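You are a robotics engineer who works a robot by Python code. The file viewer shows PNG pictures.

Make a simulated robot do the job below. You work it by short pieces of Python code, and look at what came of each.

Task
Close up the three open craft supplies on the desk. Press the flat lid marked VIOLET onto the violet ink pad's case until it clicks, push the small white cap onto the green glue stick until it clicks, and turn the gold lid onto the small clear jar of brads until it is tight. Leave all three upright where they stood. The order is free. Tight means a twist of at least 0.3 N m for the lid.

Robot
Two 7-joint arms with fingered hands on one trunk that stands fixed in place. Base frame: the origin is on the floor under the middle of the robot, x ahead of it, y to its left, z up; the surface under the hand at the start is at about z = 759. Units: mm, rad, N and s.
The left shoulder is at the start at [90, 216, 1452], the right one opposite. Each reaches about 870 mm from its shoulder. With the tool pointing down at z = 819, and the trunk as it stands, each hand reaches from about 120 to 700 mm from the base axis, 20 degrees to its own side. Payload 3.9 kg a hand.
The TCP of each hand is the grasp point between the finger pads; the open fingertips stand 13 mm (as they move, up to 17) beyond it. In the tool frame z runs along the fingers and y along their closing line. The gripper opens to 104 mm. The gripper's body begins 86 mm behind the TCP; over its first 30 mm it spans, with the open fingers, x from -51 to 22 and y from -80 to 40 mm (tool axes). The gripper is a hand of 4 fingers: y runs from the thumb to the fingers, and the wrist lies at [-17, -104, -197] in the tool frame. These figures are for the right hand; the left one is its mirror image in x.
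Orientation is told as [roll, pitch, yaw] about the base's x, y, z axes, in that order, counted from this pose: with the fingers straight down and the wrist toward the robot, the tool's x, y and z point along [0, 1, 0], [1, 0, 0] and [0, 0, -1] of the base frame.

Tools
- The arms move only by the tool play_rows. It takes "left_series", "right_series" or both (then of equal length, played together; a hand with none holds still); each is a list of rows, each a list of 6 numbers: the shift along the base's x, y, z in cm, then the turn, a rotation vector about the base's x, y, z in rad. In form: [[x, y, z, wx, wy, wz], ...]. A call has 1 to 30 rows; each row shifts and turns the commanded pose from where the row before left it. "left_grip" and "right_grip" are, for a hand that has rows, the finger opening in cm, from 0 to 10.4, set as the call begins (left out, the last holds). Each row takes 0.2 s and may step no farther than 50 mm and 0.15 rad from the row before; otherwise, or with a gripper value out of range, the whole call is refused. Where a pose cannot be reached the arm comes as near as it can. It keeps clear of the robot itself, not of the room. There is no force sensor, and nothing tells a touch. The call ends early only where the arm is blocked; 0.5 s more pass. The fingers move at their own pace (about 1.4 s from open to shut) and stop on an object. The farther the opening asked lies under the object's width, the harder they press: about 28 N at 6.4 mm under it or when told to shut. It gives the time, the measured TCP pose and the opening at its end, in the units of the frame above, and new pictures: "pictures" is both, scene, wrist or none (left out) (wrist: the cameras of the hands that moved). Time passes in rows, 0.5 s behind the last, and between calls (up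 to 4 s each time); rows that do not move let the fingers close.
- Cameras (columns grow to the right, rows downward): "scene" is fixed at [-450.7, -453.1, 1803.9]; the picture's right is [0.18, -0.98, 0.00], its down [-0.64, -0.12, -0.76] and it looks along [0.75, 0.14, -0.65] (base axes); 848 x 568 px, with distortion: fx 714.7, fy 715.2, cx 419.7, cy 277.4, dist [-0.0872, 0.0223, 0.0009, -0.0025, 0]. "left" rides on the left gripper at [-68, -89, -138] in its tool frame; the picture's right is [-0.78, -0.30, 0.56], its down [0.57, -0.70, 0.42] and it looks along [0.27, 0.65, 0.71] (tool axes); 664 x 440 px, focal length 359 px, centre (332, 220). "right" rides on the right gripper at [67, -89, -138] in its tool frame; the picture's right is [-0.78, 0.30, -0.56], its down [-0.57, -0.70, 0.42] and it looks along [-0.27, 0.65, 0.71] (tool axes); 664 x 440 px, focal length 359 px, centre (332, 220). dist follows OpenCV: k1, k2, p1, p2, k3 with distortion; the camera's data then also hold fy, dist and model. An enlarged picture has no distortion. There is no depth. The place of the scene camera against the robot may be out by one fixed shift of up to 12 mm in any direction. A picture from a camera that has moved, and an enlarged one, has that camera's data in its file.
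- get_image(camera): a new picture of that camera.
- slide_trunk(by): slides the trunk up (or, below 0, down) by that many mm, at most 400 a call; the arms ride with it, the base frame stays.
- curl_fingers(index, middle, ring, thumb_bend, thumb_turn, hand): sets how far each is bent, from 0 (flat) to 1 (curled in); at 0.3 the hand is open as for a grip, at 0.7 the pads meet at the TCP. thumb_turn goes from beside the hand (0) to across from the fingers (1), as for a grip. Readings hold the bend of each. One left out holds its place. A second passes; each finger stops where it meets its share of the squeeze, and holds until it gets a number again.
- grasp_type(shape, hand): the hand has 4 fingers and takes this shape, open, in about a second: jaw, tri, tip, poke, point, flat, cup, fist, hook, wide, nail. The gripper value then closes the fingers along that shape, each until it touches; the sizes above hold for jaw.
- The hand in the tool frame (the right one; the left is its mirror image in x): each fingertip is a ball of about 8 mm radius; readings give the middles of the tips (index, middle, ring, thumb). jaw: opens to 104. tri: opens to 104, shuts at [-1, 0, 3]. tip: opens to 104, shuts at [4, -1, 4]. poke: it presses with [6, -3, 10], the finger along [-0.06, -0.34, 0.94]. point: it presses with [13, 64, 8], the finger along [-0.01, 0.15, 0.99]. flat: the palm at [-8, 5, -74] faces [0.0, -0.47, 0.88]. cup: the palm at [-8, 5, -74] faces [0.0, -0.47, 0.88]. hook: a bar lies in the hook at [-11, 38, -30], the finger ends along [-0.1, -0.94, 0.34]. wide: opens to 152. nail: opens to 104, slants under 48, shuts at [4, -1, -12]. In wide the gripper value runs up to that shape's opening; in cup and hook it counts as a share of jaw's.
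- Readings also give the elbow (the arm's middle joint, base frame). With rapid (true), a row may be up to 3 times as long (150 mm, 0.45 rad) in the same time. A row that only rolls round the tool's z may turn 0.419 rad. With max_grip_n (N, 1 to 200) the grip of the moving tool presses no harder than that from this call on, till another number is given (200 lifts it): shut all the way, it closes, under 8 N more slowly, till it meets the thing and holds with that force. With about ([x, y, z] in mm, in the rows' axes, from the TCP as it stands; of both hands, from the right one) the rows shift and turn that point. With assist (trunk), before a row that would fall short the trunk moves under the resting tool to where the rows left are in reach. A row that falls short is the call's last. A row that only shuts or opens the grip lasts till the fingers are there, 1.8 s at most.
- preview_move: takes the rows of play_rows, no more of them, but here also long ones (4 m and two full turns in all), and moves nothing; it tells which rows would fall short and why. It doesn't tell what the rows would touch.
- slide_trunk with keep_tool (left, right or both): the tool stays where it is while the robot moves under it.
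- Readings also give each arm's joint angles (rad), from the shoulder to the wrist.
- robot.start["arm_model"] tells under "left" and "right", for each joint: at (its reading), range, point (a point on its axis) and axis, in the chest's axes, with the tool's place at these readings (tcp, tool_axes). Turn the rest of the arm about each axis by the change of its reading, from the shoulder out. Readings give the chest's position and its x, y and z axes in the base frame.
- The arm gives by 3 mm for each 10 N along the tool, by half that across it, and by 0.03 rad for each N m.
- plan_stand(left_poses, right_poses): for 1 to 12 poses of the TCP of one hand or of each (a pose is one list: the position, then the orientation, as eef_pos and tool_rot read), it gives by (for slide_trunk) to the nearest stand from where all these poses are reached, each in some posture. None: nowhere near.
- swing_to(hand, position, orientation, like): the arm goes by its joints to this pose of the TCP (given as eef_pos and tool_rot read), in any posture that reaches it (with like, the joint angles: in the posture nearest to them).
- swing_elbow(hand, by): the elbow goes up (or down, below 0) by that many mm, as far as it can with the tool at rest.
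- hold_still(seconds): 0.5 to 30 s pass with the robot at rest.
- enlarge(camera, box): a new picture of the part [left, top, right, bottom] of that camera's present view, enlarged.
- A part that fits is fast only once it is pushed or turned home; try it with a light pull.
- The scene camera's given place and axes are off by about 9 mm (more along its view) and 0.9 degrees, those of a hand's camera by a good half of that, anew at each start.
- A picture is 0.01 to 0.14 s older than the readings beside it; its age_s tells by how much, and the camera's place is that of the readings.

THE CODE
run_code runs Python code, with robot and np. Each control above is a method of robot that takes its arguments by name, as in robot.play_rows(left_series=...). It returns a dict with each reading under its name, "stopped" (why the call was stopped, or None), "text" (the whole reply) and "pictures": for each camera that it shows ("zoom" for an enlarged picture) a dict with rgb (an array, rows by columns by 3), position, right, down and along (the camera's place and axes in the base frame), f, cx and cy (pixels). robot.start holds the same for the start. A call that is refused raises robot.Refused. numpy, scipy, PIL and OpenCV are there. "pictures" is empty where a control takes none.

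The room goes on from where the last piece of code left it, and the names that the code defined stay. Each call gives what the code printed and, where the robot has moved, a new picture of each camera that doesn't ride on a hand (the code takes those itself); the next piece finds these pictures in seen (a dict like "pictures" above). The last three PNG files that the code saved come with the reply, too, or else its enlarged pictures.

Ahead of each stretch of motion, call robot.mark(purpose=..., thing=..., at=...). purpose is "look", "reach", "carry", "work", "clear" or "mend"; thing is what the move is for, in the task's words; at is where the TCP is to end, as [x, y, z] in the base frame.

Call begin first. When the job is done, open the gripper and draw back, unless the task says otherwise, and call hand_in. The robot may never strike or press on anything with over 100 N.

Request:
begin()

```text
The code runs in /workdir/runs/start0.
time: 0.0
left_eef_pos: [603.6, -59.6, 1189.5]
left_tool_rot: [0.001, 0.0, -0.001]
left_finger_gap: 103.3
left_shape: jaw
left_bend: [0.3, 0.3, 0.3, 0.3, 0.98]
left_fingertips: [[-11.9, 58.8, 2.1], [11.1, 60.1, 4.6], [35.1, 59.3, 0.1], [-0.5, -60.6, 1.5]]
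left_joint angles: [1.714, 0.578, -1.628, 1.408, -1.957, 1.084, -1.78]
left_elbow: [373.1, 252.2, 1504.6]
right_eef_pos: [400.5, -446.0, 1030.4]
right_tool_rot: [-0.001, 0.0, 0.0]
right_finger_gap: 103.5
right_shape: jaw
right_bend: [0.3, 0.3, 0.3, 0.3, 0.98]
right_fingertips: [[11.8, 59.9, 2.7], [-11.1, 59.3, 4.2], [-35.5, 59.2, 0.3], [0.4, -60.0, 0.6]]
right_joint angles: [-0.49, 1.833, -0.49, 1.916, -0.515, -0.14, 2.215]
right_elbow: [69.2, -507.9, 1483.9]
trunk travel left (down, up): [-883.0, 57.0]
chest position: [0.7, -0.1, 1430.4]
chest axes: [[1.0, 0.0002, -0.0002], [-0.0002, 1.0, 0.0002], [0.0002, -0.0002, 1.0]]
at 0 s; pictures: scene
```

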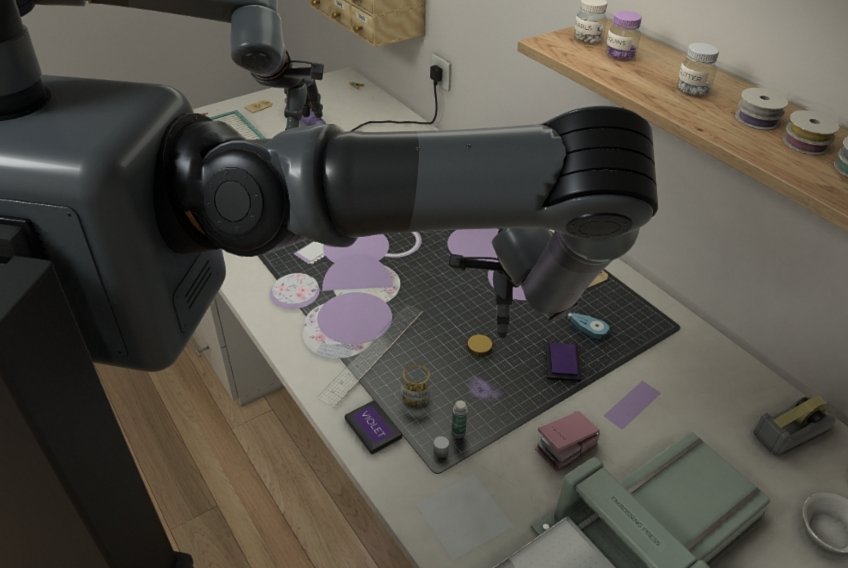

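```python
import numpy as np, json
from PIL import Image
print(robot.start.keys())
print(robot.start['arm_model'])
s=robot.start['pictures']['scene']
print({k:v for k,v in s.items() if k!='rgb'})
z=robot.enlarge(camera='scene',box=[330,320,510,480])
Image.fromarray(z['pictures']['zoom']['rgb']).save('z1.png')
print(z['text'])
r=robot.get_image(camera='right'); Image.fromarray(r['pictures']['right']['rgb']).save('r.png')
print(r['text'])
l=robot.get_image(camera='left'); Image.fromarray(l['pictures']['left']['rgb']).save('l.png')
print(l['text'])
```

```text
dict_keys(['stopped', 'text', 'time', 'left_eef_pos', 'left_tool_rot', 'left_finger_gap', 'left_shape', 'left_bend', 'left_fingertips', 'left_joint angles', 'left_elbow', 'right_eef_pos', 'right_tool_rot', 'right_finger_gap', 'right_shape', 'right_bend', 'right_fingertips', 'right_joint angles', 'right_elbow', 'trunk travel left (down, up)', 'chest position', 'chest axes', 'pictures', 'arm_model'])
{'left': {'at': [1.71322, 0.57718, -1.62839, 1.40796, -1.95686, 1.08367, -1.78076], 'range': [[-1.15192, 2.96706], [-0.40143, 2.56563], [-2.56563, 2.56563], [0.03491, 2.51327], [-2.86234, 2.86234], [-2.00713, 2.00713], [-3.00197, 3.00197]], 'point': [[69.8, 153.8, 0.1], [90.1, 216.4, 22.5], [172.7, 235.6, 40.8], [373.7, 253.1, 74.6], [447.2, 169.8, 53.6], [498.6, -43.3, -43.5], [531.7, -43.3, -87.4]], 'axis': [[0.0, -0.9554, -0.2954], [-0.142, -0.2924, 0.9457], [-0.9521, -0.2211, -0.2113], [0.1262, 0.3454, -0.9299], [-0.4293, 0.8641, 0.2627], [0.7809, 0.209, 0.5886], [-0.6019, -0.0001, 0.7986]], 'slides': [False, False, False, False, False, False, False], 'tcp': [603.0, -60.1, -240.0], 'tool_axes': [[-0.0005, 1.0, -0.0002], [1.0, 0.0005, 0.0001], [0.0001, -0.0002, -1.0]]}, 'right': {'at': [-0.49131, 1.83329, -0.49061, 1.91585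, -0.5147, -0.13963, 2.21447], 'range': [[-1.15192, 2.96706], [-0.40143, 2.56563], [-2.56563, 2.56563], [0.03491, 2.51327], [-2.86234, 2.86234], [-2.00713, 2.00713], [-3.00197, 3.00197]], 'point': [[69.8, -153.3, 0.1], [60.1, -222.1, 2.4], [58.5, -305.7, 25.3], [71.5, -507.8, 55.0], [134.3, -525.0, -37.5], [296.2, -462.4, -202.9], [329.3, -462.5, -246.8]], 'axis': [[0.0, -0.9553, 0.2957], [-0.8818, 0.1395, 0.4505], [-0.0177, -0.9644, 0.264], [0.8312, 0.1325, 0.54], [0.5289, 0.1107, -0.8414], [0.6392, 0.6003, 0.4808], [0.6015, -0.0006, -0.7989]], 'slides': [False, False, False, False, False, False, False], 'tcp': [400.6, -445.8, -399.5], 'tool_axes': [[0.0002, 1.0, -0.0006], [1.0, -0.0002, -0.0004], [-0.0004, -0.0006, -1.0]]}}
{'position': array([-450.7, -453.1, 1803.9]), 'right': array([ 0.1785, -0.9839,  0.    ]), 'down': array([-0.635 , -0.1152, -0.7638]), 'along': array([ 0.7516,  0.1364, -0.6454]), 'f': 714.7, 'cx': 419.7, 'cy': 277.4, 'fy': 715.2, 'dist': array([-0.0872,  0.0223,  0.0009, -0.0025,  0.    ]), 'model': 'radial', 'age_s': 0.081}
3.54 times; it has an f, cx and cy of its own
taken
taken
at 0 s; pictures: z1.png, r.png, l.png
```

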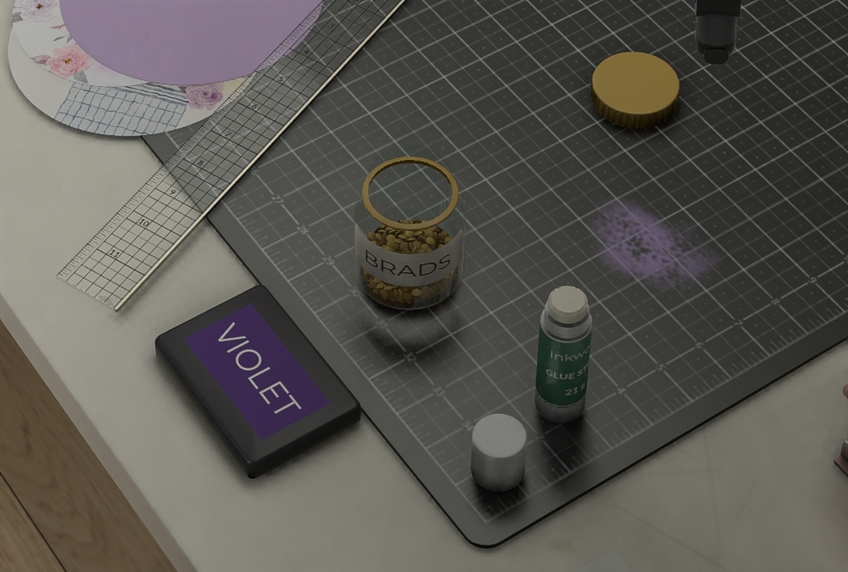

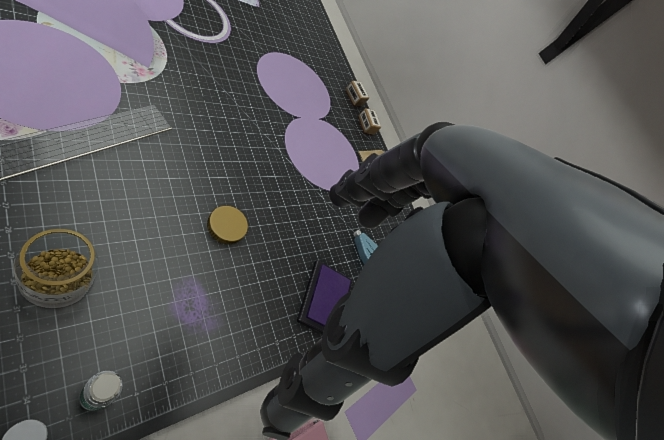

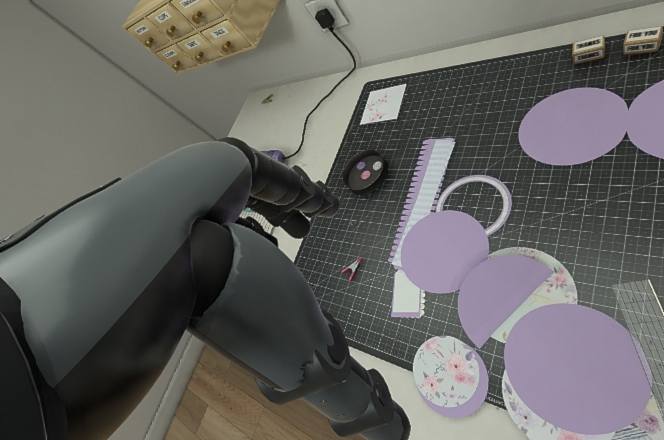

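```python
import cv2
def ray(c,u,v):
    x=(u-c['cx'])/c['f']; y=(v-c['cy'])/c.get('fy',c['f'])
    if 'dist' in c and c['dist'] is not None:
        K=np.array([[c['f'],0,c['cx']],[0,c.get('fy',c['f']),c['cy']],[0,0,1.]])
        x,y=cv2.undistortPoints(np.array([[[u,v]]],float),K,np.array(c['dist'],float))[0,0]
    d=np.array(c['along'])+x*np.array(c['right'])+y*np.array(c['down'])
    return np.array(c['position'],float),d/np.linalg.norm(d)
def onz(c,u,v,z):
    p,d=ray(c,u,v); return p+d*(z-p[2])/d[2]
def proj(c,P):
    q=np.array(P,float)-np.array(c['position'])
    x=q@np.array(c['right'])/(q@np.array(c['along'])); y=q@np.array(c['down'])/(q@np.array(c['along']))
    if 'dist' in c and c['dist'] is not None:
        k1,k2,p1,p2,k3=c['dist']; r2=x*x+y*y; g=1+k1*r2+k2*r2*r2+k3*r2**3
        x,y=x*g+2*p1*x*y+p2*(r2+2*x*x), y*g+p1*(r2+2*y*y)+2*p2*x*y
    return np.stack([c['cx']+c['f']*x,c['cy']+c.get('fy',c['f'])*y],-1)
def tri(*rays):
    A=np.zeros((3,3));b=np.zeros(3)
    for p,d in rays:
        M=np.eye(3)-np.outer(d,d);A+=M;b+=M@p
    X=np.linalg.solve(A,b)
    return X,[float(np.linalg.norm(np.cross(X-p,d))) for p,d in rays]
def info(c): print({k:(np.round(v,4).tolist() if not isinstance(v,str) else v) for k,v in c.items() if k!='rgb'})
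def zoom(cam,box,name):
    c=robot.enlarge(camera=cam,box=box)['pictures']['zoom']
    Image.fromarray(c['rgb']).save(name+'.png'); Z[name]=c; return c
Z={}
Z['z1']=z['pictures']['zoom']; Z['r0']=r['pictures']['right']; Z['l0']=l['pictures']['left']; Z['s0']=s
info(Z['z1']);info(Z['r0']);info(Z['l0'])
zoom('scene',[500,300,642,395],'s_pad')
zoom('scene',[340,350,482,465],'s_jar')
zoom('right',[0,180,270,440],'r_jar')
```

```text
{'position': [-450.7, -453.1, 1803.9], 'right': [0.1785, -0.9839, 0.0], 'down': [-0.635, -0.1152, -0.7638], 'along': [0.7516, 0.1364, -0.6454], 'f': 2530.3, 'cx': 422.1, 'cy': -150.9, 'age_s': 0.081}
{'position': [311.7, -378.9, 1167.0], 'right': [0.2975, -0.7756, 0.5567], 'down': [-0.7014, -0.5732, -0.4236], 'along': [0.6478, -0.2645, -0.7145], 'f': 359.3, 'cx': 332.0, 'cy': 220.0, 'age_s': 0.096}
{'position': [514.7, -127.9, 1327.1], 'right': [-0.296, -0.7755, -0.5577], 'down': [-0.7006, 0.5731, -0.4251], 'along': [0.6492, 0.2649, -0.7129], 'f': 359.3, 'cx': 332.0, 'cy': 220.0, 'age_s': 0.075}
at 0 s; pictures: s_pad.png, s_jar.png, r_jar.png
```

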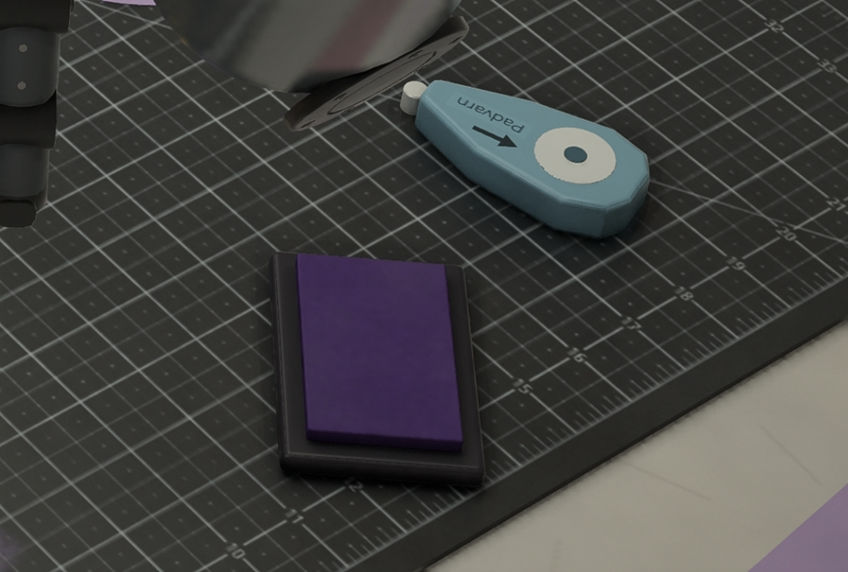

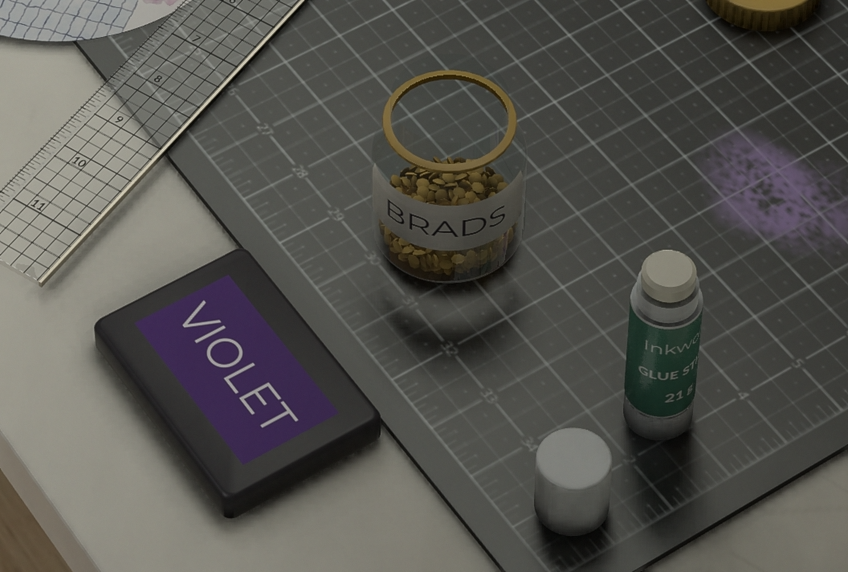

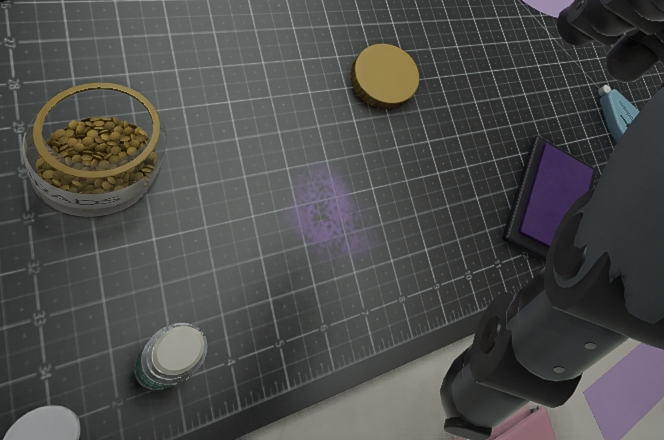

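```python
def T(*a): 
    X,e=tri(*[ray(Z[n],u,v) for n,u,v in a]); return np.round(X,1),np.round(e,1)
print('goldlid top',T(('z1',635.5,83),('r_jar',386,73)))
print('jar rim',T(('s_jar',450,121),('r_jar',96.5,130.5)))
print('glue top',T(('s_jar',669,270),('r_jar',180,347)))
print('pad corner',T(('s_pad',297,255),('r_jar',547,143)))
print('pad corner',T(('s_pad',307,431),('r_jar',520,229)))
for n,u,v,zz in [('s_jar',573,453,790),('s_jar',245,250,770),('s_jar',96,322,770),('s_jar',228,500,770),('s_jar',380,418,770)]:
    print(onz(Z[n],u,v,zz))
zoom('scene',[415,392,485,467],'s_glue')
zoom('scene',[385,355,455,425],'s_jar2')
zoom('scene',[335,392,415,462],'s_lid')
```

```text
goldlid top (array([ 541.6, -395.4,  801.5]), array([2.4, 2.4]))
jar rim (array([ 411.9, -296. ,  829. ]), array([5.8, 5.8]))
glue top (array([ 346.6, -384.9,  844.2]), array([4.5, 4.5]))
pad corner (array([ 577.6, -530.9,  791.4]), array([0.5, 0.5]))
pad corner (array([ 506.2, -538.6,  783.5]), array([1.4, 1.4]))
[ 303.34388047 -354.33715842  790.        ]
[ 388.36254104 -215.9274181   770.        ]
[ 345.0513814  -169.37763194  770.        ]
[ 276.5018374  -235.66040523  770.        ]
[ 320.98084002 -281.46738073  770.        ]
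at 0 s; pictures: s_glue.png, s_jar2.png, s_lid.png
```

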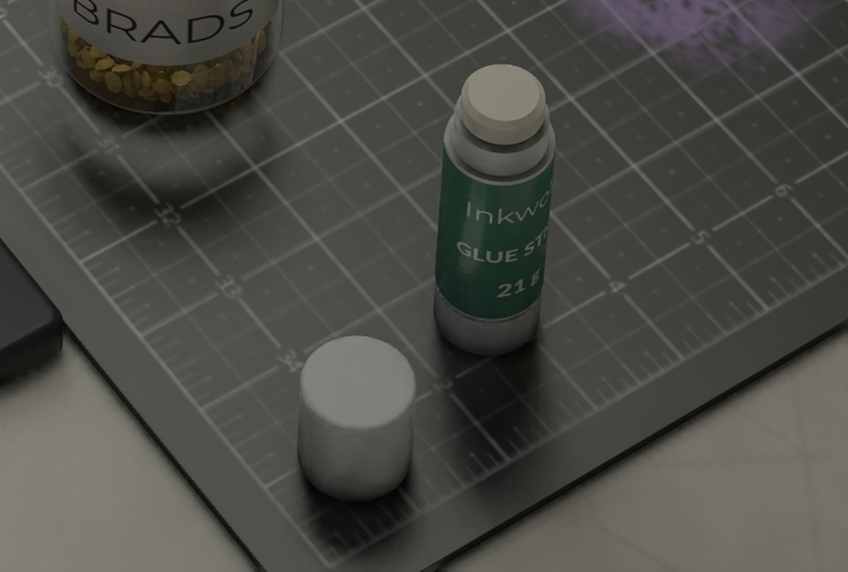

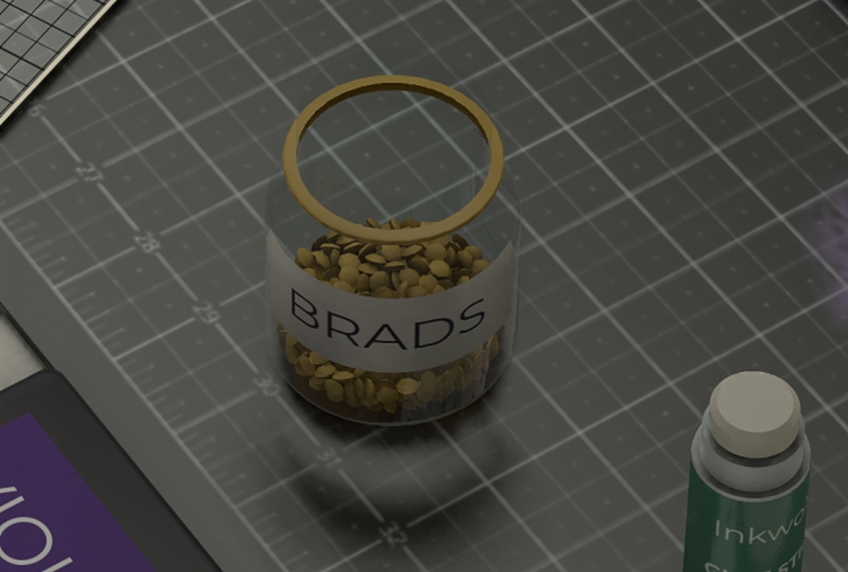

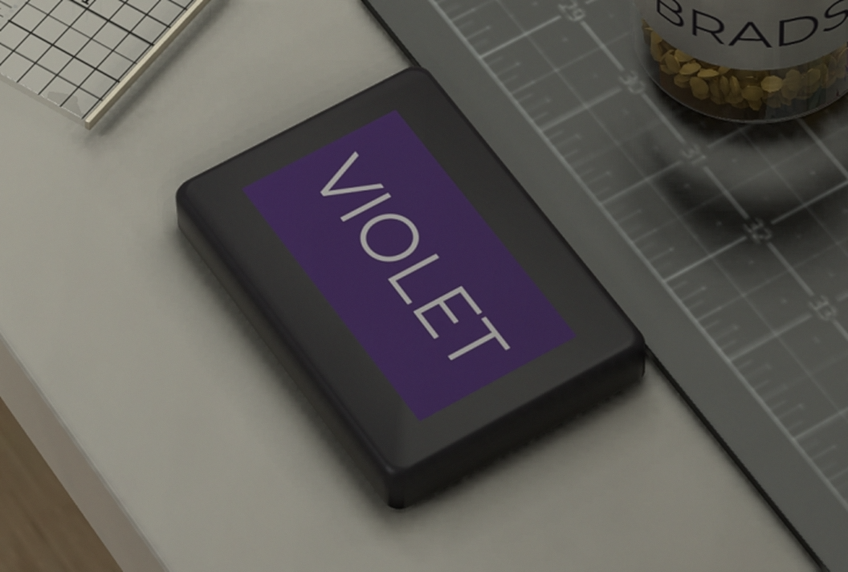

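```python
def topview(c,x0,x1,y0,y1,z,sc=2.0):
    # image: up = +x, right = -y
    xs=np.arange(x1,x0,-1/sc); ys=np.arange(y1,y0,-1/sc)
    X,Y=np.meshgrid(xs,ys,indexing='ij')
    P=np.stack([X,Y,np.full_like(X,z)],-1)
    uv=proj(c,P).astype(np.float32)
    return cv2.remap(c['rgb'],uv[...,0],uv[...,1],cv2.INTER_CUBIC)
zoom('scene',[390,280,690,480],'s_mat')
a=topview(Z['s_mat'],250,700,-650,-150,760); b=topview(Z['r0'],250,700,-650,-150,760)
g=lambda im:(255*(im/255.)**0.7).astype(np.uint8)
Image.fromarray(g(a)).save('a.png');Image.fromarray(g(b)).save('b.png')
```

```text
at 0 s; pictures: s_mat.png, a.png, b.png
```

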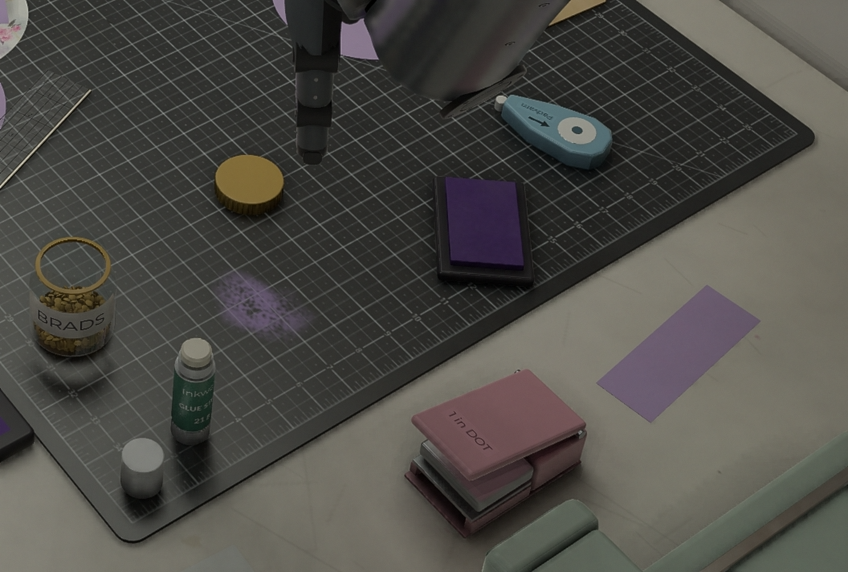

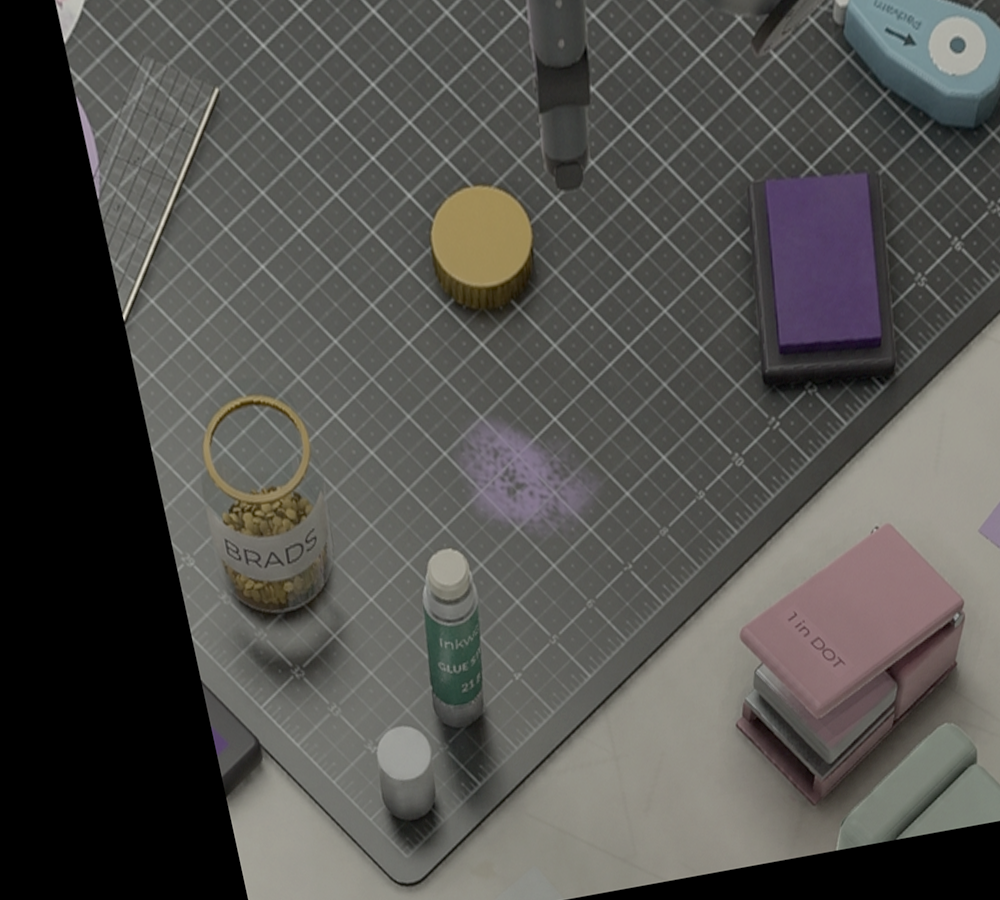

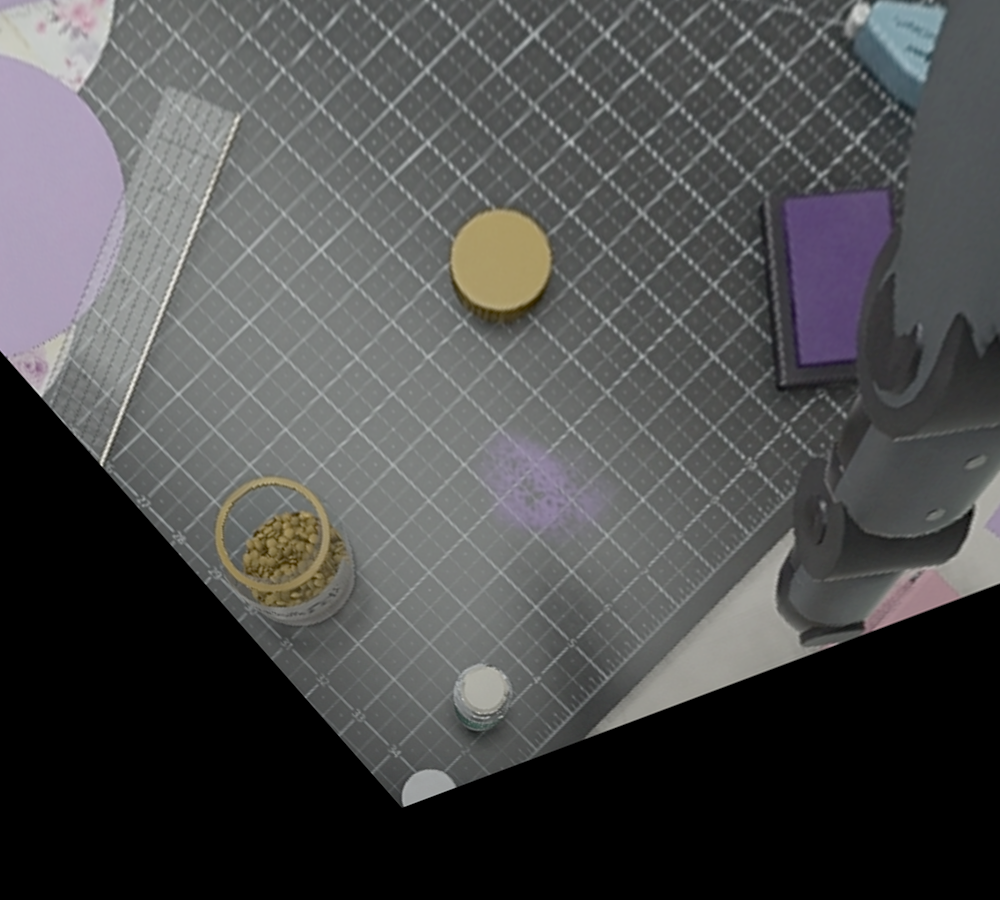

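```python
from scipy.spatial.transform import Rotation as Rot
from scipy.optimize import least_squares
from scipy import ndimage as ndi
def camR(c):
    M=np.stack([c['right'],c['down'],c['along']],1); U,S,Vt=np.linalg.svd(M); return U@Vt
def withpose(c,p,R):
    d=dict(c); d['position']=np.array(p); d['right'],d['down'],d['along']=R[:,0],R[:,1],R[:,2]; return d
def Rz(a): return Rot.from_euler('z',a).as_matrix()
MAT=dict(o=np.array([270.3,-364.5,760.]),R=Rz(np.radians(-45.1)))
def m2b(P,M=None):
    M=M or MAT; return np.array(P)@M['R'].T+M['o']
def b2m(P,M=None):
    M=M or MAT; return (np.array(P)-M['o'])@M['R']
def gridpts(c,rad=5.0,thr=0.55,M=None):
    # c in base frame; find major grid crossings near expected
    gray=c['rgb'].astype(np.float32).mean(2)
    H,W=gray.shape; out=[]
    sc=3.0; hw=11+rad
    t=np.arange(-hw,hw+1e-6,1/sc); U,V=np.meshgrid(t,t,indexing='ij')
    tt=np.arange(-11,11+1e-6,1/sc); A,B=np.meshgrid(tt,tt,indexing='ij')
    for i in range(2,23):
      for j in range(2,35):
        P0=m2b([i*25.4,j*25.4,0],M)
        if (P0-c['position'])@c['along']<30: continue
        q=proj(c,P0)
        if not(0<q[0]<W and 0<q[1]<H): continue
        uv=proj(c,m2b(np.stack([U+i*25.4,V+j*25.4,0*U],-1),M)).astype(np.float32)
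        if uv[...,0].min()<0 or uv[...,1].min()<0 or uv[...,0].max()>W-1 or uv[...,1].max()>H-1: continue
        J=np.stack([proj(c,m2b([i*25.4+1,j*25.4,0],M))-q,proj(c,m2b([i*25.4,j*25.4+1,0],M))-q])
        pm=np.linalg.svd(J)[1][-1]
        if pm<0.45: continue
        sg=np.hypot(0.45,0.6/pm)
        tpl=np.maximum(np.exp(-A**2/2/sg**2),np.exp(-B**2/2/sg**2)).astype(np.float32)
        pt=cv2.remap(gray,uv[...,0],uv[...,1],cv2.INTER_CUBIC)
        pt=pt-cv2.GaussianBlur(pt,(0,0),12)
        res=cv2.matchTemplate(pt,tpl,cv2.TM_CCOEFF_NORMED)
        a,b=np.unravel_index(res.argmax(),res.shape)
        if res[a,b]<thr or a in(0,res.shape[0]-1) or b in (0,res.shape[1]-1): continue
        da=0.5*(res[a-1,b]-res[a+1,b])/(res[a-1,b]-2*res[a,b]+res[a+1,b]); db=0.5*(res[a,b-1]-res[a,b+1])/(res[a,b-1]-2*res[a,b]+res[a,b+1])
        du=(a+da)/sc-rad; dv=(b+db)/sc-rad
        out.append([i*25.4,j*25.4,*proj(c,m2b([i*25.4+du,j*25.4+dv,0],M)),res[a,b]])
    return np.array(out)
def fitcam(c,G,M=None):
    P=m2b(np.c_[G[:,:2],np.zeros(len(G))],M); R0=camR(c); p0=np.array(c['position'])
    mk=lambda x:withpose(c,p0+x[:3],Rot.from_rotvec(x[3:]).as_matrix()@R0)
    f=lambda x:(proj(mk(x),P)-G[:,2:4]).ravel()
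    s=least_squares(f,np.zeros(6),loss='soft_l1',f_scale=0.3,x_scale=[1,1,1,.002,.002,.002])
    e=np.linalg.norm(f(s.x).reshape(-1,2),axis=1)
    return mk(s.x),s.x,e
def matcam(c,shift=(0,0,0),verbose=True):
    c0=c
    c=withpose(c,np.array(c['position'])+shift,camR(c))
    for rad in (5,3,2):
        G=gridpts(c,rad); c,x,e=fitcam(c,G)
    G=G[e<max(1.0,3*np.median(e))]; c,x,e=fitcam(c,G)
    if verbose: print(len(G),'med err',np.median(e).round(2),'dp',np.round(c['position']-c0['position'],1),'drot deg',np.degrees(Rot.from_matrix(camR(c)@camR(c0).T).as_rotvec()).round(2))
    c['G']=G
    return c
C={}
C['r0']=matcam(Z['r0'])
C['s_mat']=matcam(Z['s_mat'],shift=(-2,-9,0))
C['z1']=matcam(Z['z1'],shift=(-2,-11,0))
```

```text
146 med err 0.06 dp [1.4 0.3 3.6] drot deg [-0.03  0.34 -0.33]
158 med err 0.07 dp [ 16.5   3.8 -11. ] drot deg [-0.86  0.35  0.15]
72 med err 0.1 dp [ 16.5   3.8 -11.2] drot deg [-0.86  0.34  0.16]
at 0 s; pictures: none, as the robot has not moved
```

```python
best=[]
for dx in range(-12,13,6):
  for dy in range(-12,13,6):
    c=withpose(Z['l0'],Z['l0']['position']+np.array([dx,dy,0]),camR(Z['l0']))
    G=gridpts(c,4); best.append((len(G),G[:,4].mean() if len(G) else 0,dx,dy))
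best.sort(reverse=True); print(best[:5])
C['l0']=matcam(Z['l0'],shift=(best[0][2],best[0][3],0))
# transfer poses
def like(c,ref): return withpose(c,ref['position'],camR(ref))
for n in ['s_pad','s_jar','s_glue','s_jar2','s_lid','s0']: C[n]=like(Z[n],C['s_mat'])
C['r_jar']=like(Z['r_jar'],C['r0'])
def T(*a): 
    X,e=tri(*[ray(C[n],u,v) for n,u,v in a]); return np.round(X,1),np.round(e,1)
print('goldlid top',T(('z1',635.5,83),('r_jar',386,73)))
print('jar rim',T(('s_jar',450,121),('r_jar',96.5,130.5)))
print('glue top',T(('s_jar',669,270),('r_jar',180,347)))
print('pad corner',T(('s_pad',297,255),('r_jar',547,143)))
print('pad corner',T(('s_pad',307,431),('r_jar',520,229)))
zoom('right',[0,210,120,320],'r_jar2');zoom('right',[0,350,140,440],'r_glue');zoom('right',[190,185,370,345],'r_pad')
for n in ['r_jar2','r_glue','r_pad']: C[n]=like(Z[n],C['r0'])
```

```text
[(72, np.float64(0.738662199013763), 6, 0), (43, np.float64(0.6401348626890848), -12, 0), (33, np.float64(0.6268035010858015), 0, -6), (28, np.float64(0.6660277396440506), 0, 6), (28, np.float64(0.6659794449806213), 0, 12)]
73 med err 0.07 dp [6.4 3.7 6.1] drot deg [-0.27  0.27  0.06]
goldlid top (array([ 561.3, -401. ,  772.7]), array([0.4, 0.4]))
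jar rim (array([ 413.4, -300.4,  822.6]), array([0.2, 0.2]))
glue top (array([ 347.7, -389.7,  837.9]), array([0., 0.]))
pad corner (array([ 588.5, -539.7,  775.2]), array([0.6, 0.6]))
pad corner (array([ 512.3, -546.6,  771.7]), array([0.4, 0.4]))
at 0 s; pictures: r_jar2.png, r_glue.png, r_pad.png
```

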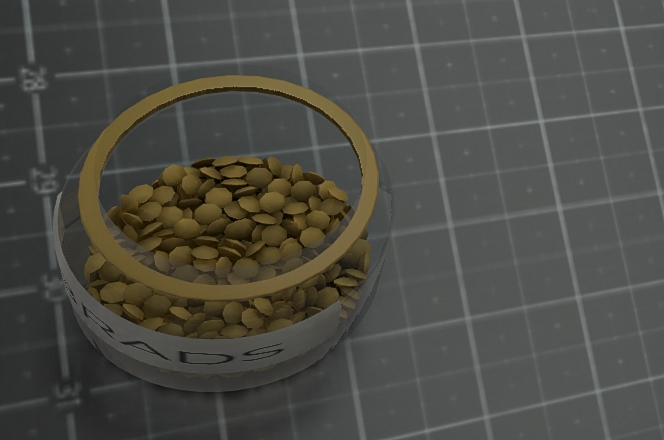

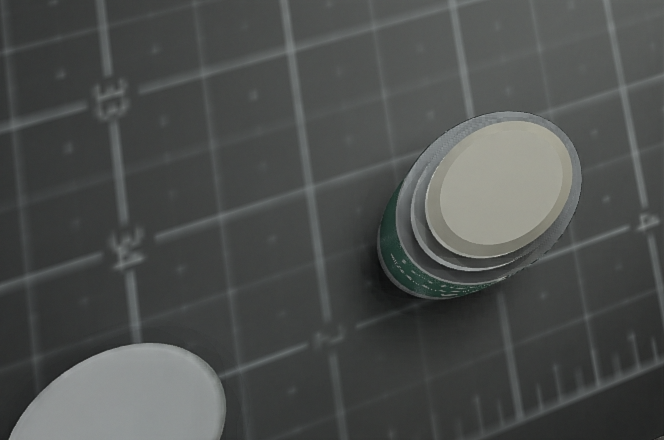

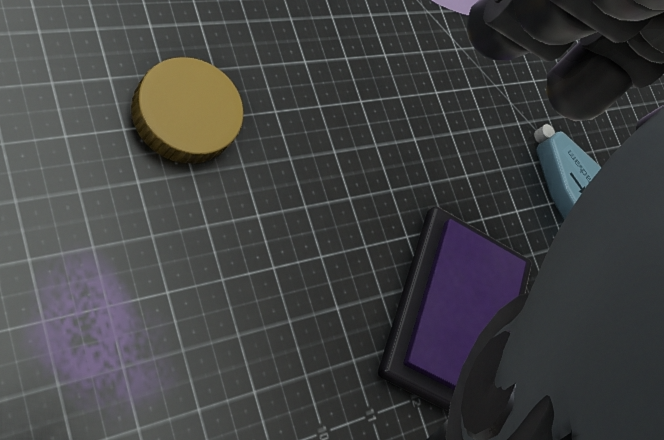

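```python
def circ(x,y,z,r,n=90):
    a=np.linspace(0,2*np.pi,n); return np.c_[x+r*np.cos(a),y+r*np.sin(a),np.full(n,z)]
def rect(x,y,z,L,W,th,n=20):
    k=np.array([[L,W],[-L,W],[-L,-W],[L,-W],[L,W]])/2
    P=np.concatenate([np.linspace(k[i],k[i+1],n) for i in range(4)])
    return np.c_[P,np.zeros(len(P))]@Rz(th).T+[x,y,z]
def over(c,curves,name=None,gam=0.7,up=1):
    im=np.ascontiguousarray((255*(c['rgb']/255.)**gam).astype(np.uint8))
    if up!=1: im=cv2.resize(im,None,fx=up,fy=up,interpolation=cv2.INTER_CUBIC)
    cols=[(255,0,0),(0,255,0),(0,200,255),(255,255,0),(255,0,255),(255,128,0)]
    for k,P in enumerate(curves):
        uv=(proj(c,P)+0.5)*up-0.5
        uv=np.atleast_2d(uv)
        for q in uv:
            if np.all(np.abs(q)<1e4): cv2.circle(im,(int(round(q[0]*16)),int(round(q[1]*16))),14,cols[k%6],-1,cv2.LINE_AA,4)
    if name: Image.fromarray(im).save(name+'.png')
    return im
def fitcirc(obs,x0,fixz=None):
    def f(x):
        zz=x[2] if fixz is None else fixz
        return [np.linalg.norm(onz(C[n],u,v,zz)[:2]-x[:2])-x[3] for n,pts in obs.items() for u,v in pts]
    s=least_squares(f,x0); 
    if fixz is not None: s.x[2]=fixz
    print(s.x.round(2),np.round(s.fun,2)); return s.x
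jr=fitcirc({'s_jar2':[(283,160),(504,155),(392,75),(315,101),(470,97)],'r_jar2':[(79,200),(379,185),(235,75),(130,112),(330,104)]},[413,-300,822,23])
gt=fitcirc({'s_glue':[(467,93),(541,93),(504,65),(504,121)],'r_glue':[(440,195),(563,168),(515,121),(490,244)]},[347,-389,838,8])
gl=fitcirc({'z1':[(592,83),(679,85),(636,52),(636,114)],'r_pad':[(137,100),(243,112),(183,57),(195,154)]},[561,-401,773,24])
cp=fitcirc({'s_glue':[(301,382),(416,382),(358,336),(358,428)],'r_glue':[(150,343),(226,405),(10,438),(60,377),(200,355)]},[303,-360,785,13])
cv=[circ(*jr),circ(jr[0],jr[1],760,27),circ(jr[0],jr[1],810,27),circ(*gt),circ(gt[0],gt[1],760,12.5),circ(gt[0],gt[1],822,12.5),circ(*cp),circ(cp[0],cp[1],760,cp[3]),circ(*gl),circ(gl[0],gl[1],760,gl[3])]
over(C['s_glue'],cv,'a');over(C['s_jar2'],cv,'b');over(C['z1'],cv,'c');
```

```text
[ 415.1  -300.49  821.17   24.43] [ 0.44 -0.22  0.08 -0.05  0.22 -0.05  0.21  0.3  -0.52 -0.43]
[ 347.17 -389.72  839.33    8.27] [ 0.03  0.14 -0.24 -0.23 -0.17 -0.27  0.4   0.34]
[ 561.63 -401.35  772.87   24.36] [ 0.08 -0.12 -0.32 -0.23  0.22  0.45 -0.02 -0.05]
[ 301.7  -365.77  786.63   12.89] [ 0.27 -0.02 -0.29 -0.32 -0.2   0.34  0.24 -0.14  0.13]
at 0 s; pictures: a.png, b.png, c.png
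```

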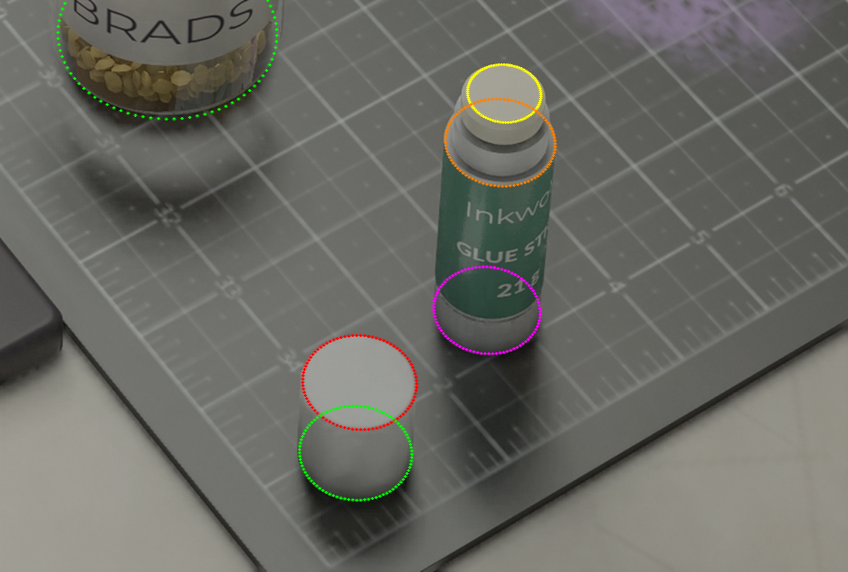

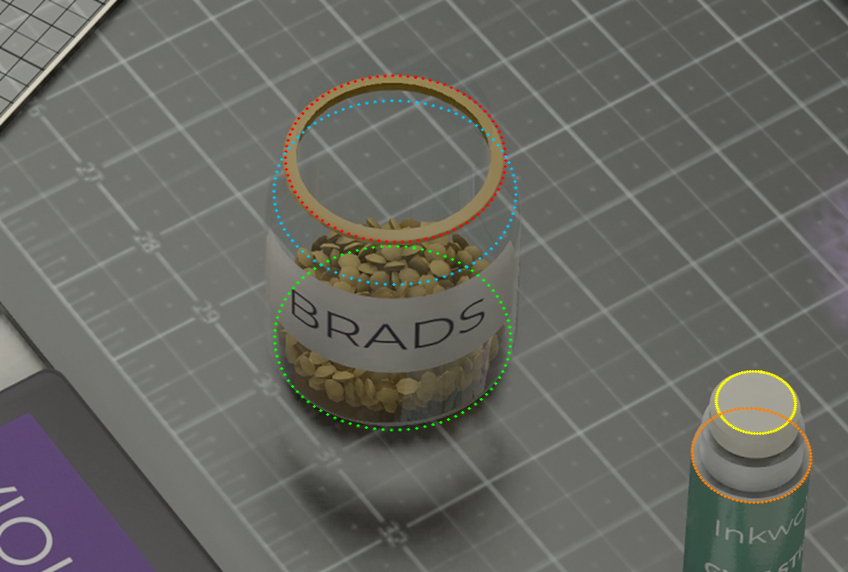

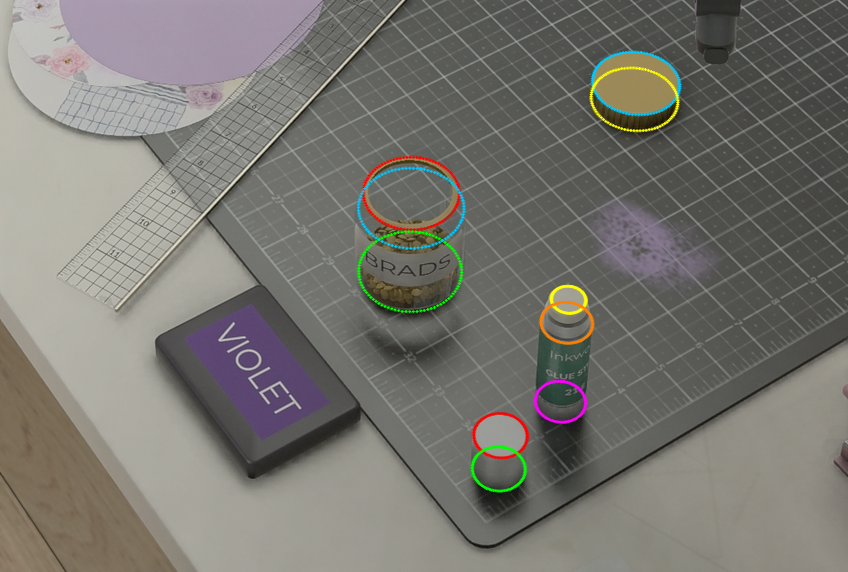

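```python
def fitrect(obs,x0,fixz=None):
    def f(x):
        zz=x[2] if fixz is None else fixz
        out=[]
        for n,pts in obs.items():
            for (u,v,sx,sy) in pts:
                q=(onz(C[n],u,v,zz)-[x[0],x[1],zz])@Rz(x[5])
                if sx: out.append(q[0]-sx*x[3]/2)
                if sy: out.append(q[1]-sy*x[4]/2)
        return out
    s=least_squares(f,x0)
    if fixz is not None: s.x[2]=fixz
    print(s.x.round(2),np.degrees(s.x[5]).round(2),np.round(s.fun,2)); return s.x
ink=fitrect({'s_pad':[(297,254,1,1),(444,264,1,-1),(307,431,-1,1),(462,441,-1,-1)],'r_pad':[(449,219,1,1),(528,260,1,-1),(408,363,-1,1)]},[550,-565,773,80,50,0])
for zz in (769,771,773):
    lab=fitrect({'s_lid':[(397,110,1,-1),(244,189,1,1),(420,421,-1,1),(576,335,-1,-1)]},[330,-230,770,70,40,0.8],fixz=zz)
lab=fitrect({'s_lid':[(397,110,1,-1),(244,189,1,1),(420,421,-1,1),(576,335,-1,-1)]},[330,-230,770,70,40,0.8],fixz=770)
zoom('scene',[535,332,595,387],'s_pad2'); C['s_pad2']=like(Z['s_pad2'],C['s_mat'])
x,y,_,_,_,th=ink
cv=[rect(*ink),rect(x,y,768,96,66,th),rect(x,y,760,96,66,th)]
over(C['s_pad2'],cv,'a',gam=0.5)
over(C['r_pad'],cv,'c',gam=0.5,up=2)
x,y,_,_,_,th=lab
cv=[rect(*lab),rect(x,y,770,96,66,th),rect(x,y,758,96,66,th)]
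over(C['s_lid'],cv,'b',gam=0.5);
```

```text
[ 5.5082e+02 -5.6749e+02  7.7574e+02  8.0110e+01  4.9900e+01  9.0000e-02] 5.35 [-0.67 -0.27 -0.33  0.34 -0.46  0.49  0.27  0.62 -0.56 -0.05  1.56 -0.96
  0.19 -0.17]
[ 330.13 -238.5   769.     74.47   39.84    0.78] 44.82 [ 0.07 -0.05 -0.07 -0.09 -0.18  0.09  0.18  0.05]
[ 328.64 -238.91  771.     74.32   39.76    0.78] 44.82 [ 0.07 -0.05 -0.07 -0.09 -0.18  0.09  0.18  0.05]
[ 327.15 -239.32  773.     74.18   39.68    0.78] 44.82 [ 0.07 -0.05 -0.07 -0.09 -0.18  0.09  0.18  0.05]
[ 329.38 -238.7   770.     74.39   39.8     0.78] 44.82 [ 0.07 -0.05 -0.07 -0.09 -0.18  0.09  0.18  0.05]
at 0 s; pictures: a.png, c.png, b.png
```

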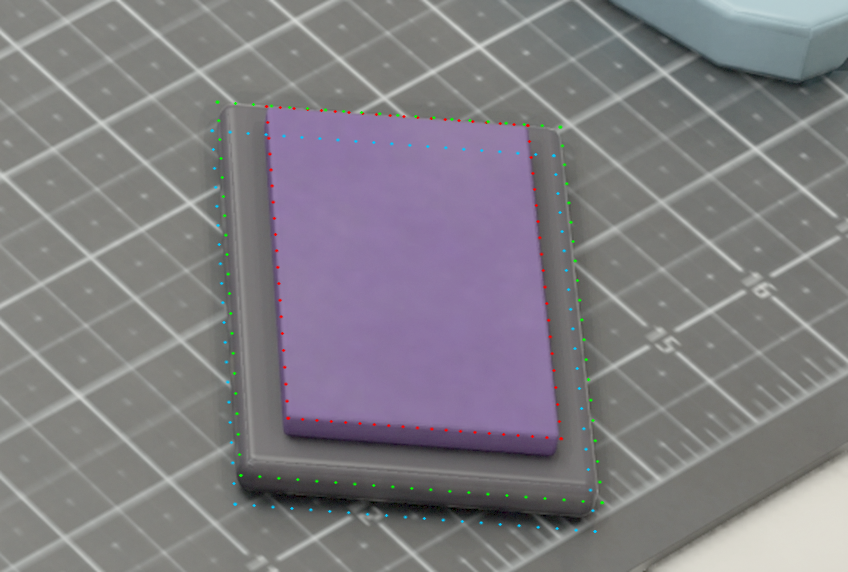

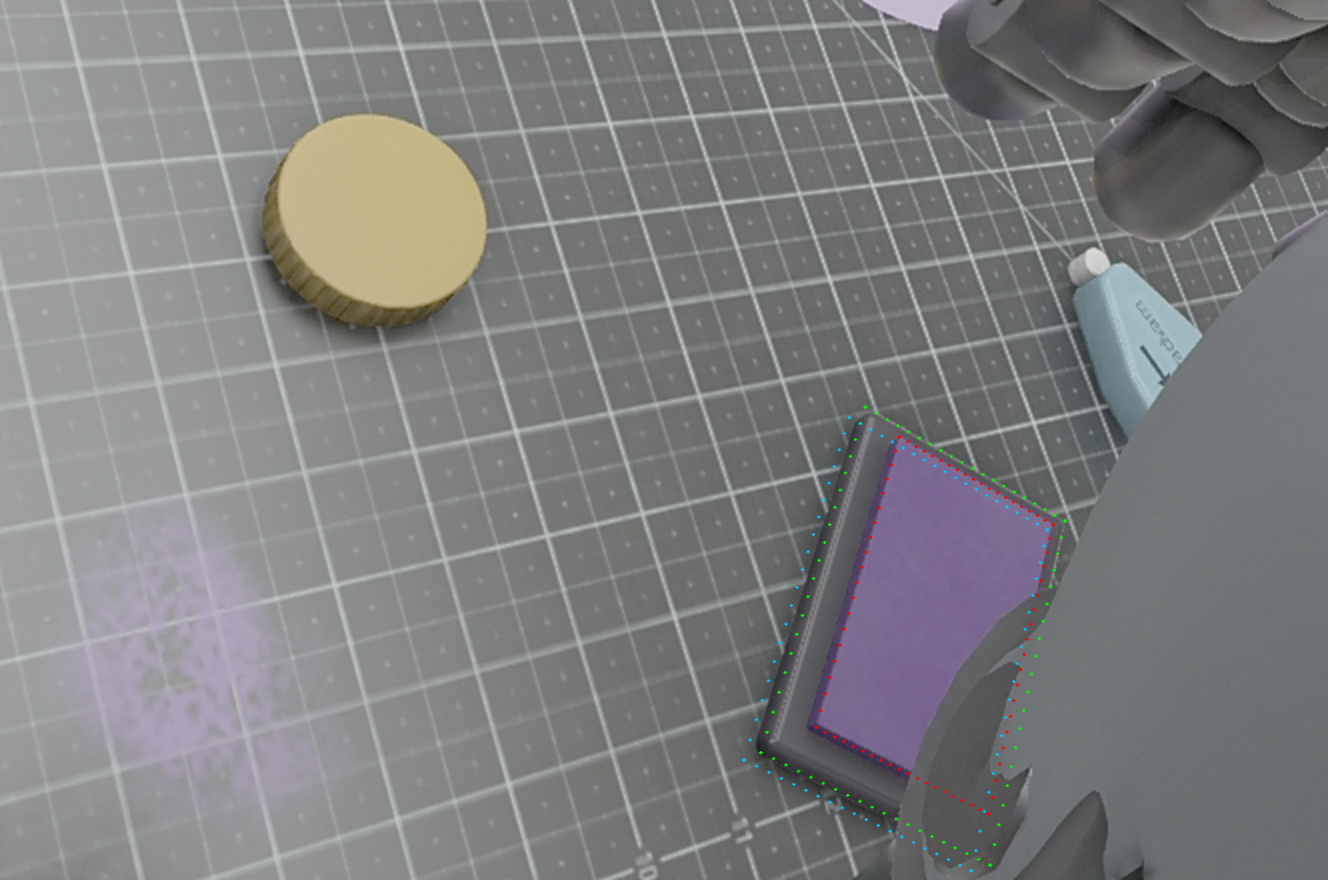

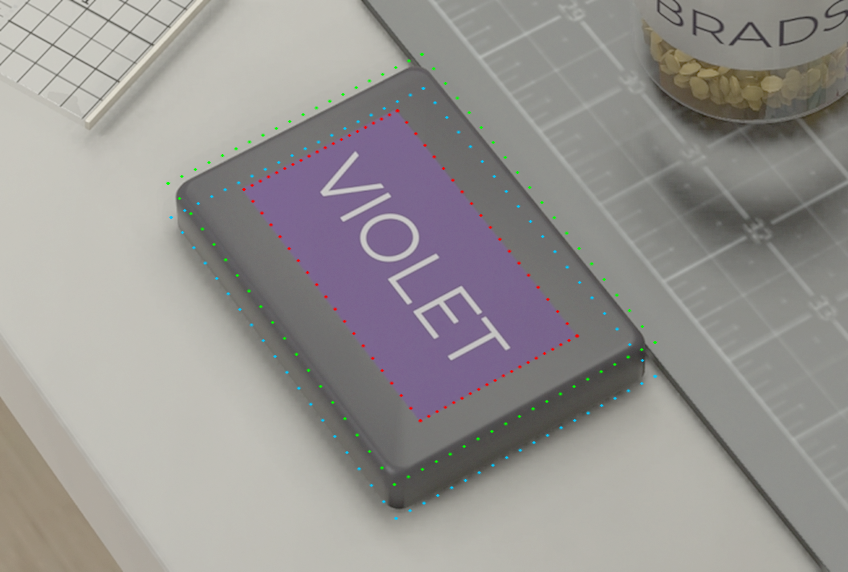

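```python
def avgzoom(cam,box,name,n=4):
    ims=[]
    for k in range(n):
        c=robot.enlarge(camera=cam,box=box)['pictures']['zoom']; ims.append(c['rgb'].astype(float))
    c=dict(c); c['rgb']=np.mean(ims,0); Z[name]=c; return c
def stretch(im,lo,hi): return (np.clip((im.astype(float)-lo)/(hi-lo),0,1)*255).astype(np.uint8)
c=avgzoom('scene',[388,350,446,410],'s_jar3'); Image.fromarray(stretch(c['rgb'],45,110)).save('a.png')
c=avgzoom('right',[0,205,120,315],'r_jar3'); Image.fromarray(stretch(c['rgb'],45,120)).save('b.png')
c=avgzoom('scene',[455,325,505,365],'s_gl'); Image.fromarray(stretch(c['rgb'],0,170)).save('c.png')
C['s_jar3']=like(Z['s_jar3'],C['s_mat']);C['s_gl']=like(Z['s_gl'],C['s_mat']);C['r_jar3']=like(Z['r_jar3'],C['r0'])
```

```text
at 0 s; pictures: a.png, b.png, c.png
```

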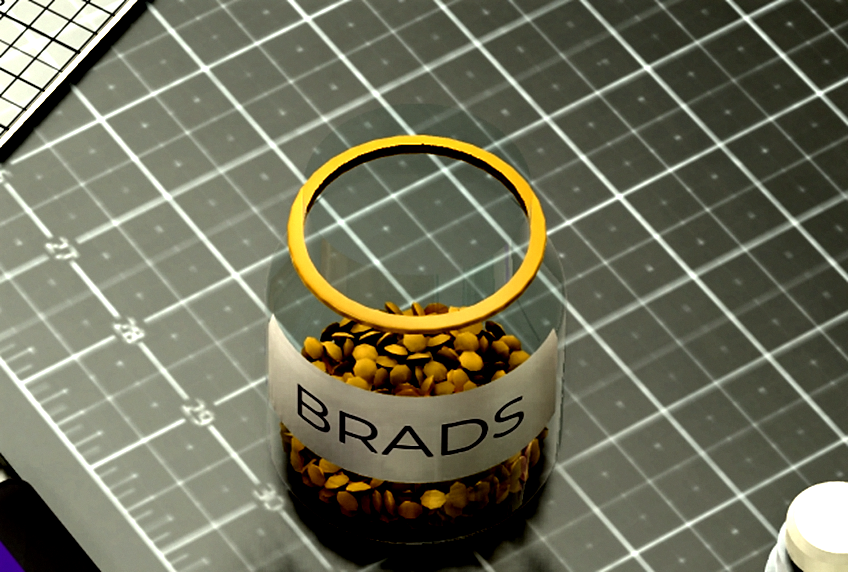

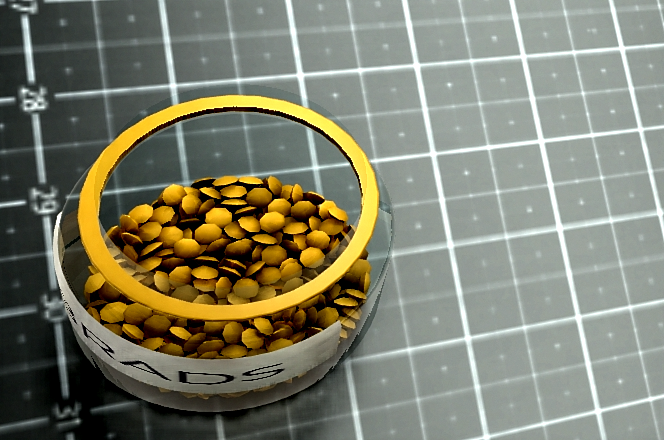

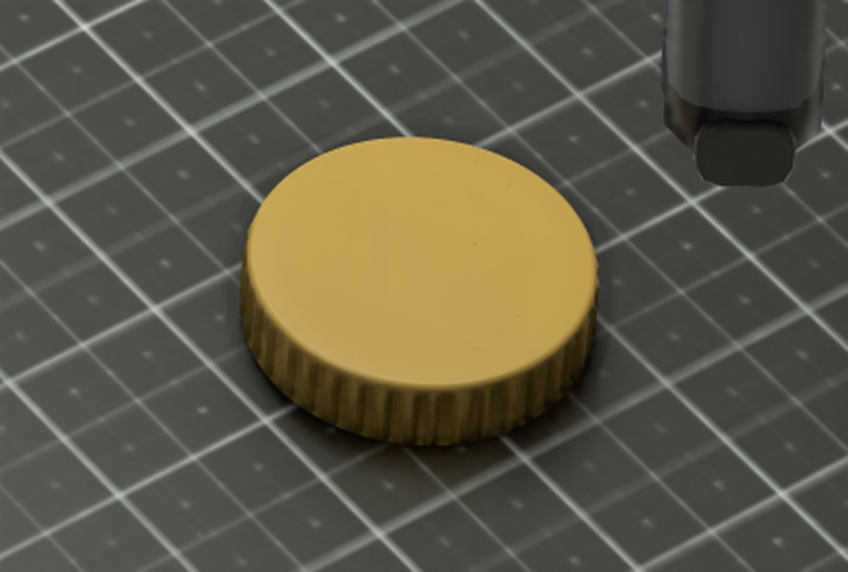

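```python
jr=fitcirc({'s_jar3':[(289,228),(545,225),(415,135),(330,163),(505,160)],'r_jar3':[(79,220),(379,205),(235,95),(130,131),(330,123)]},[413,-300,822,23])
gl=fitcirc({'s_gl':[(246,255),(597,265),(415,137),(435,388),(300,170),(530,168)],'r_pad':[(137,100),(243,112),(183,57),(195,154)]},[561,-401,773,24])
cv=[circ(jr[0],jr[1],833,21.8),circ(jr[0],jr[1],802,28.3),circ(jr[0],jr[1],765,28.3),circ(*jr)]
c=dict(C['s_jar3']);c['rgb']=stretch(c['rgb'],45,110);over(c,cv,'a',gam=1)
c=dict(C['r_jar3']);c['rgb']=stretch(c['rgb'],45,120);over(c,cv,'b',gam=1)
over(C['s_gl'],[circ(*gl),circ(gl[0],gl[1],760,24.8)],'c')
import inspect
print([m for m in dir(robot) if not m.startswith('_')])
```

```text
[ 415.24 -300.45  821.04   24.37] [ 0.26 -0.3   0.11 -0.25  0.22  0.07  0.22  0.28 -0.32 -0.29]
[ 562.   -401.57  772.4    24.39] [ 0.18 -0.1  -0.08 -0.28 -0.55  0.2   0.43  0.25  0.05 -0.09]
['Refused', 'start']
at 0 s; pictures: a.png, b.png, c.png
```

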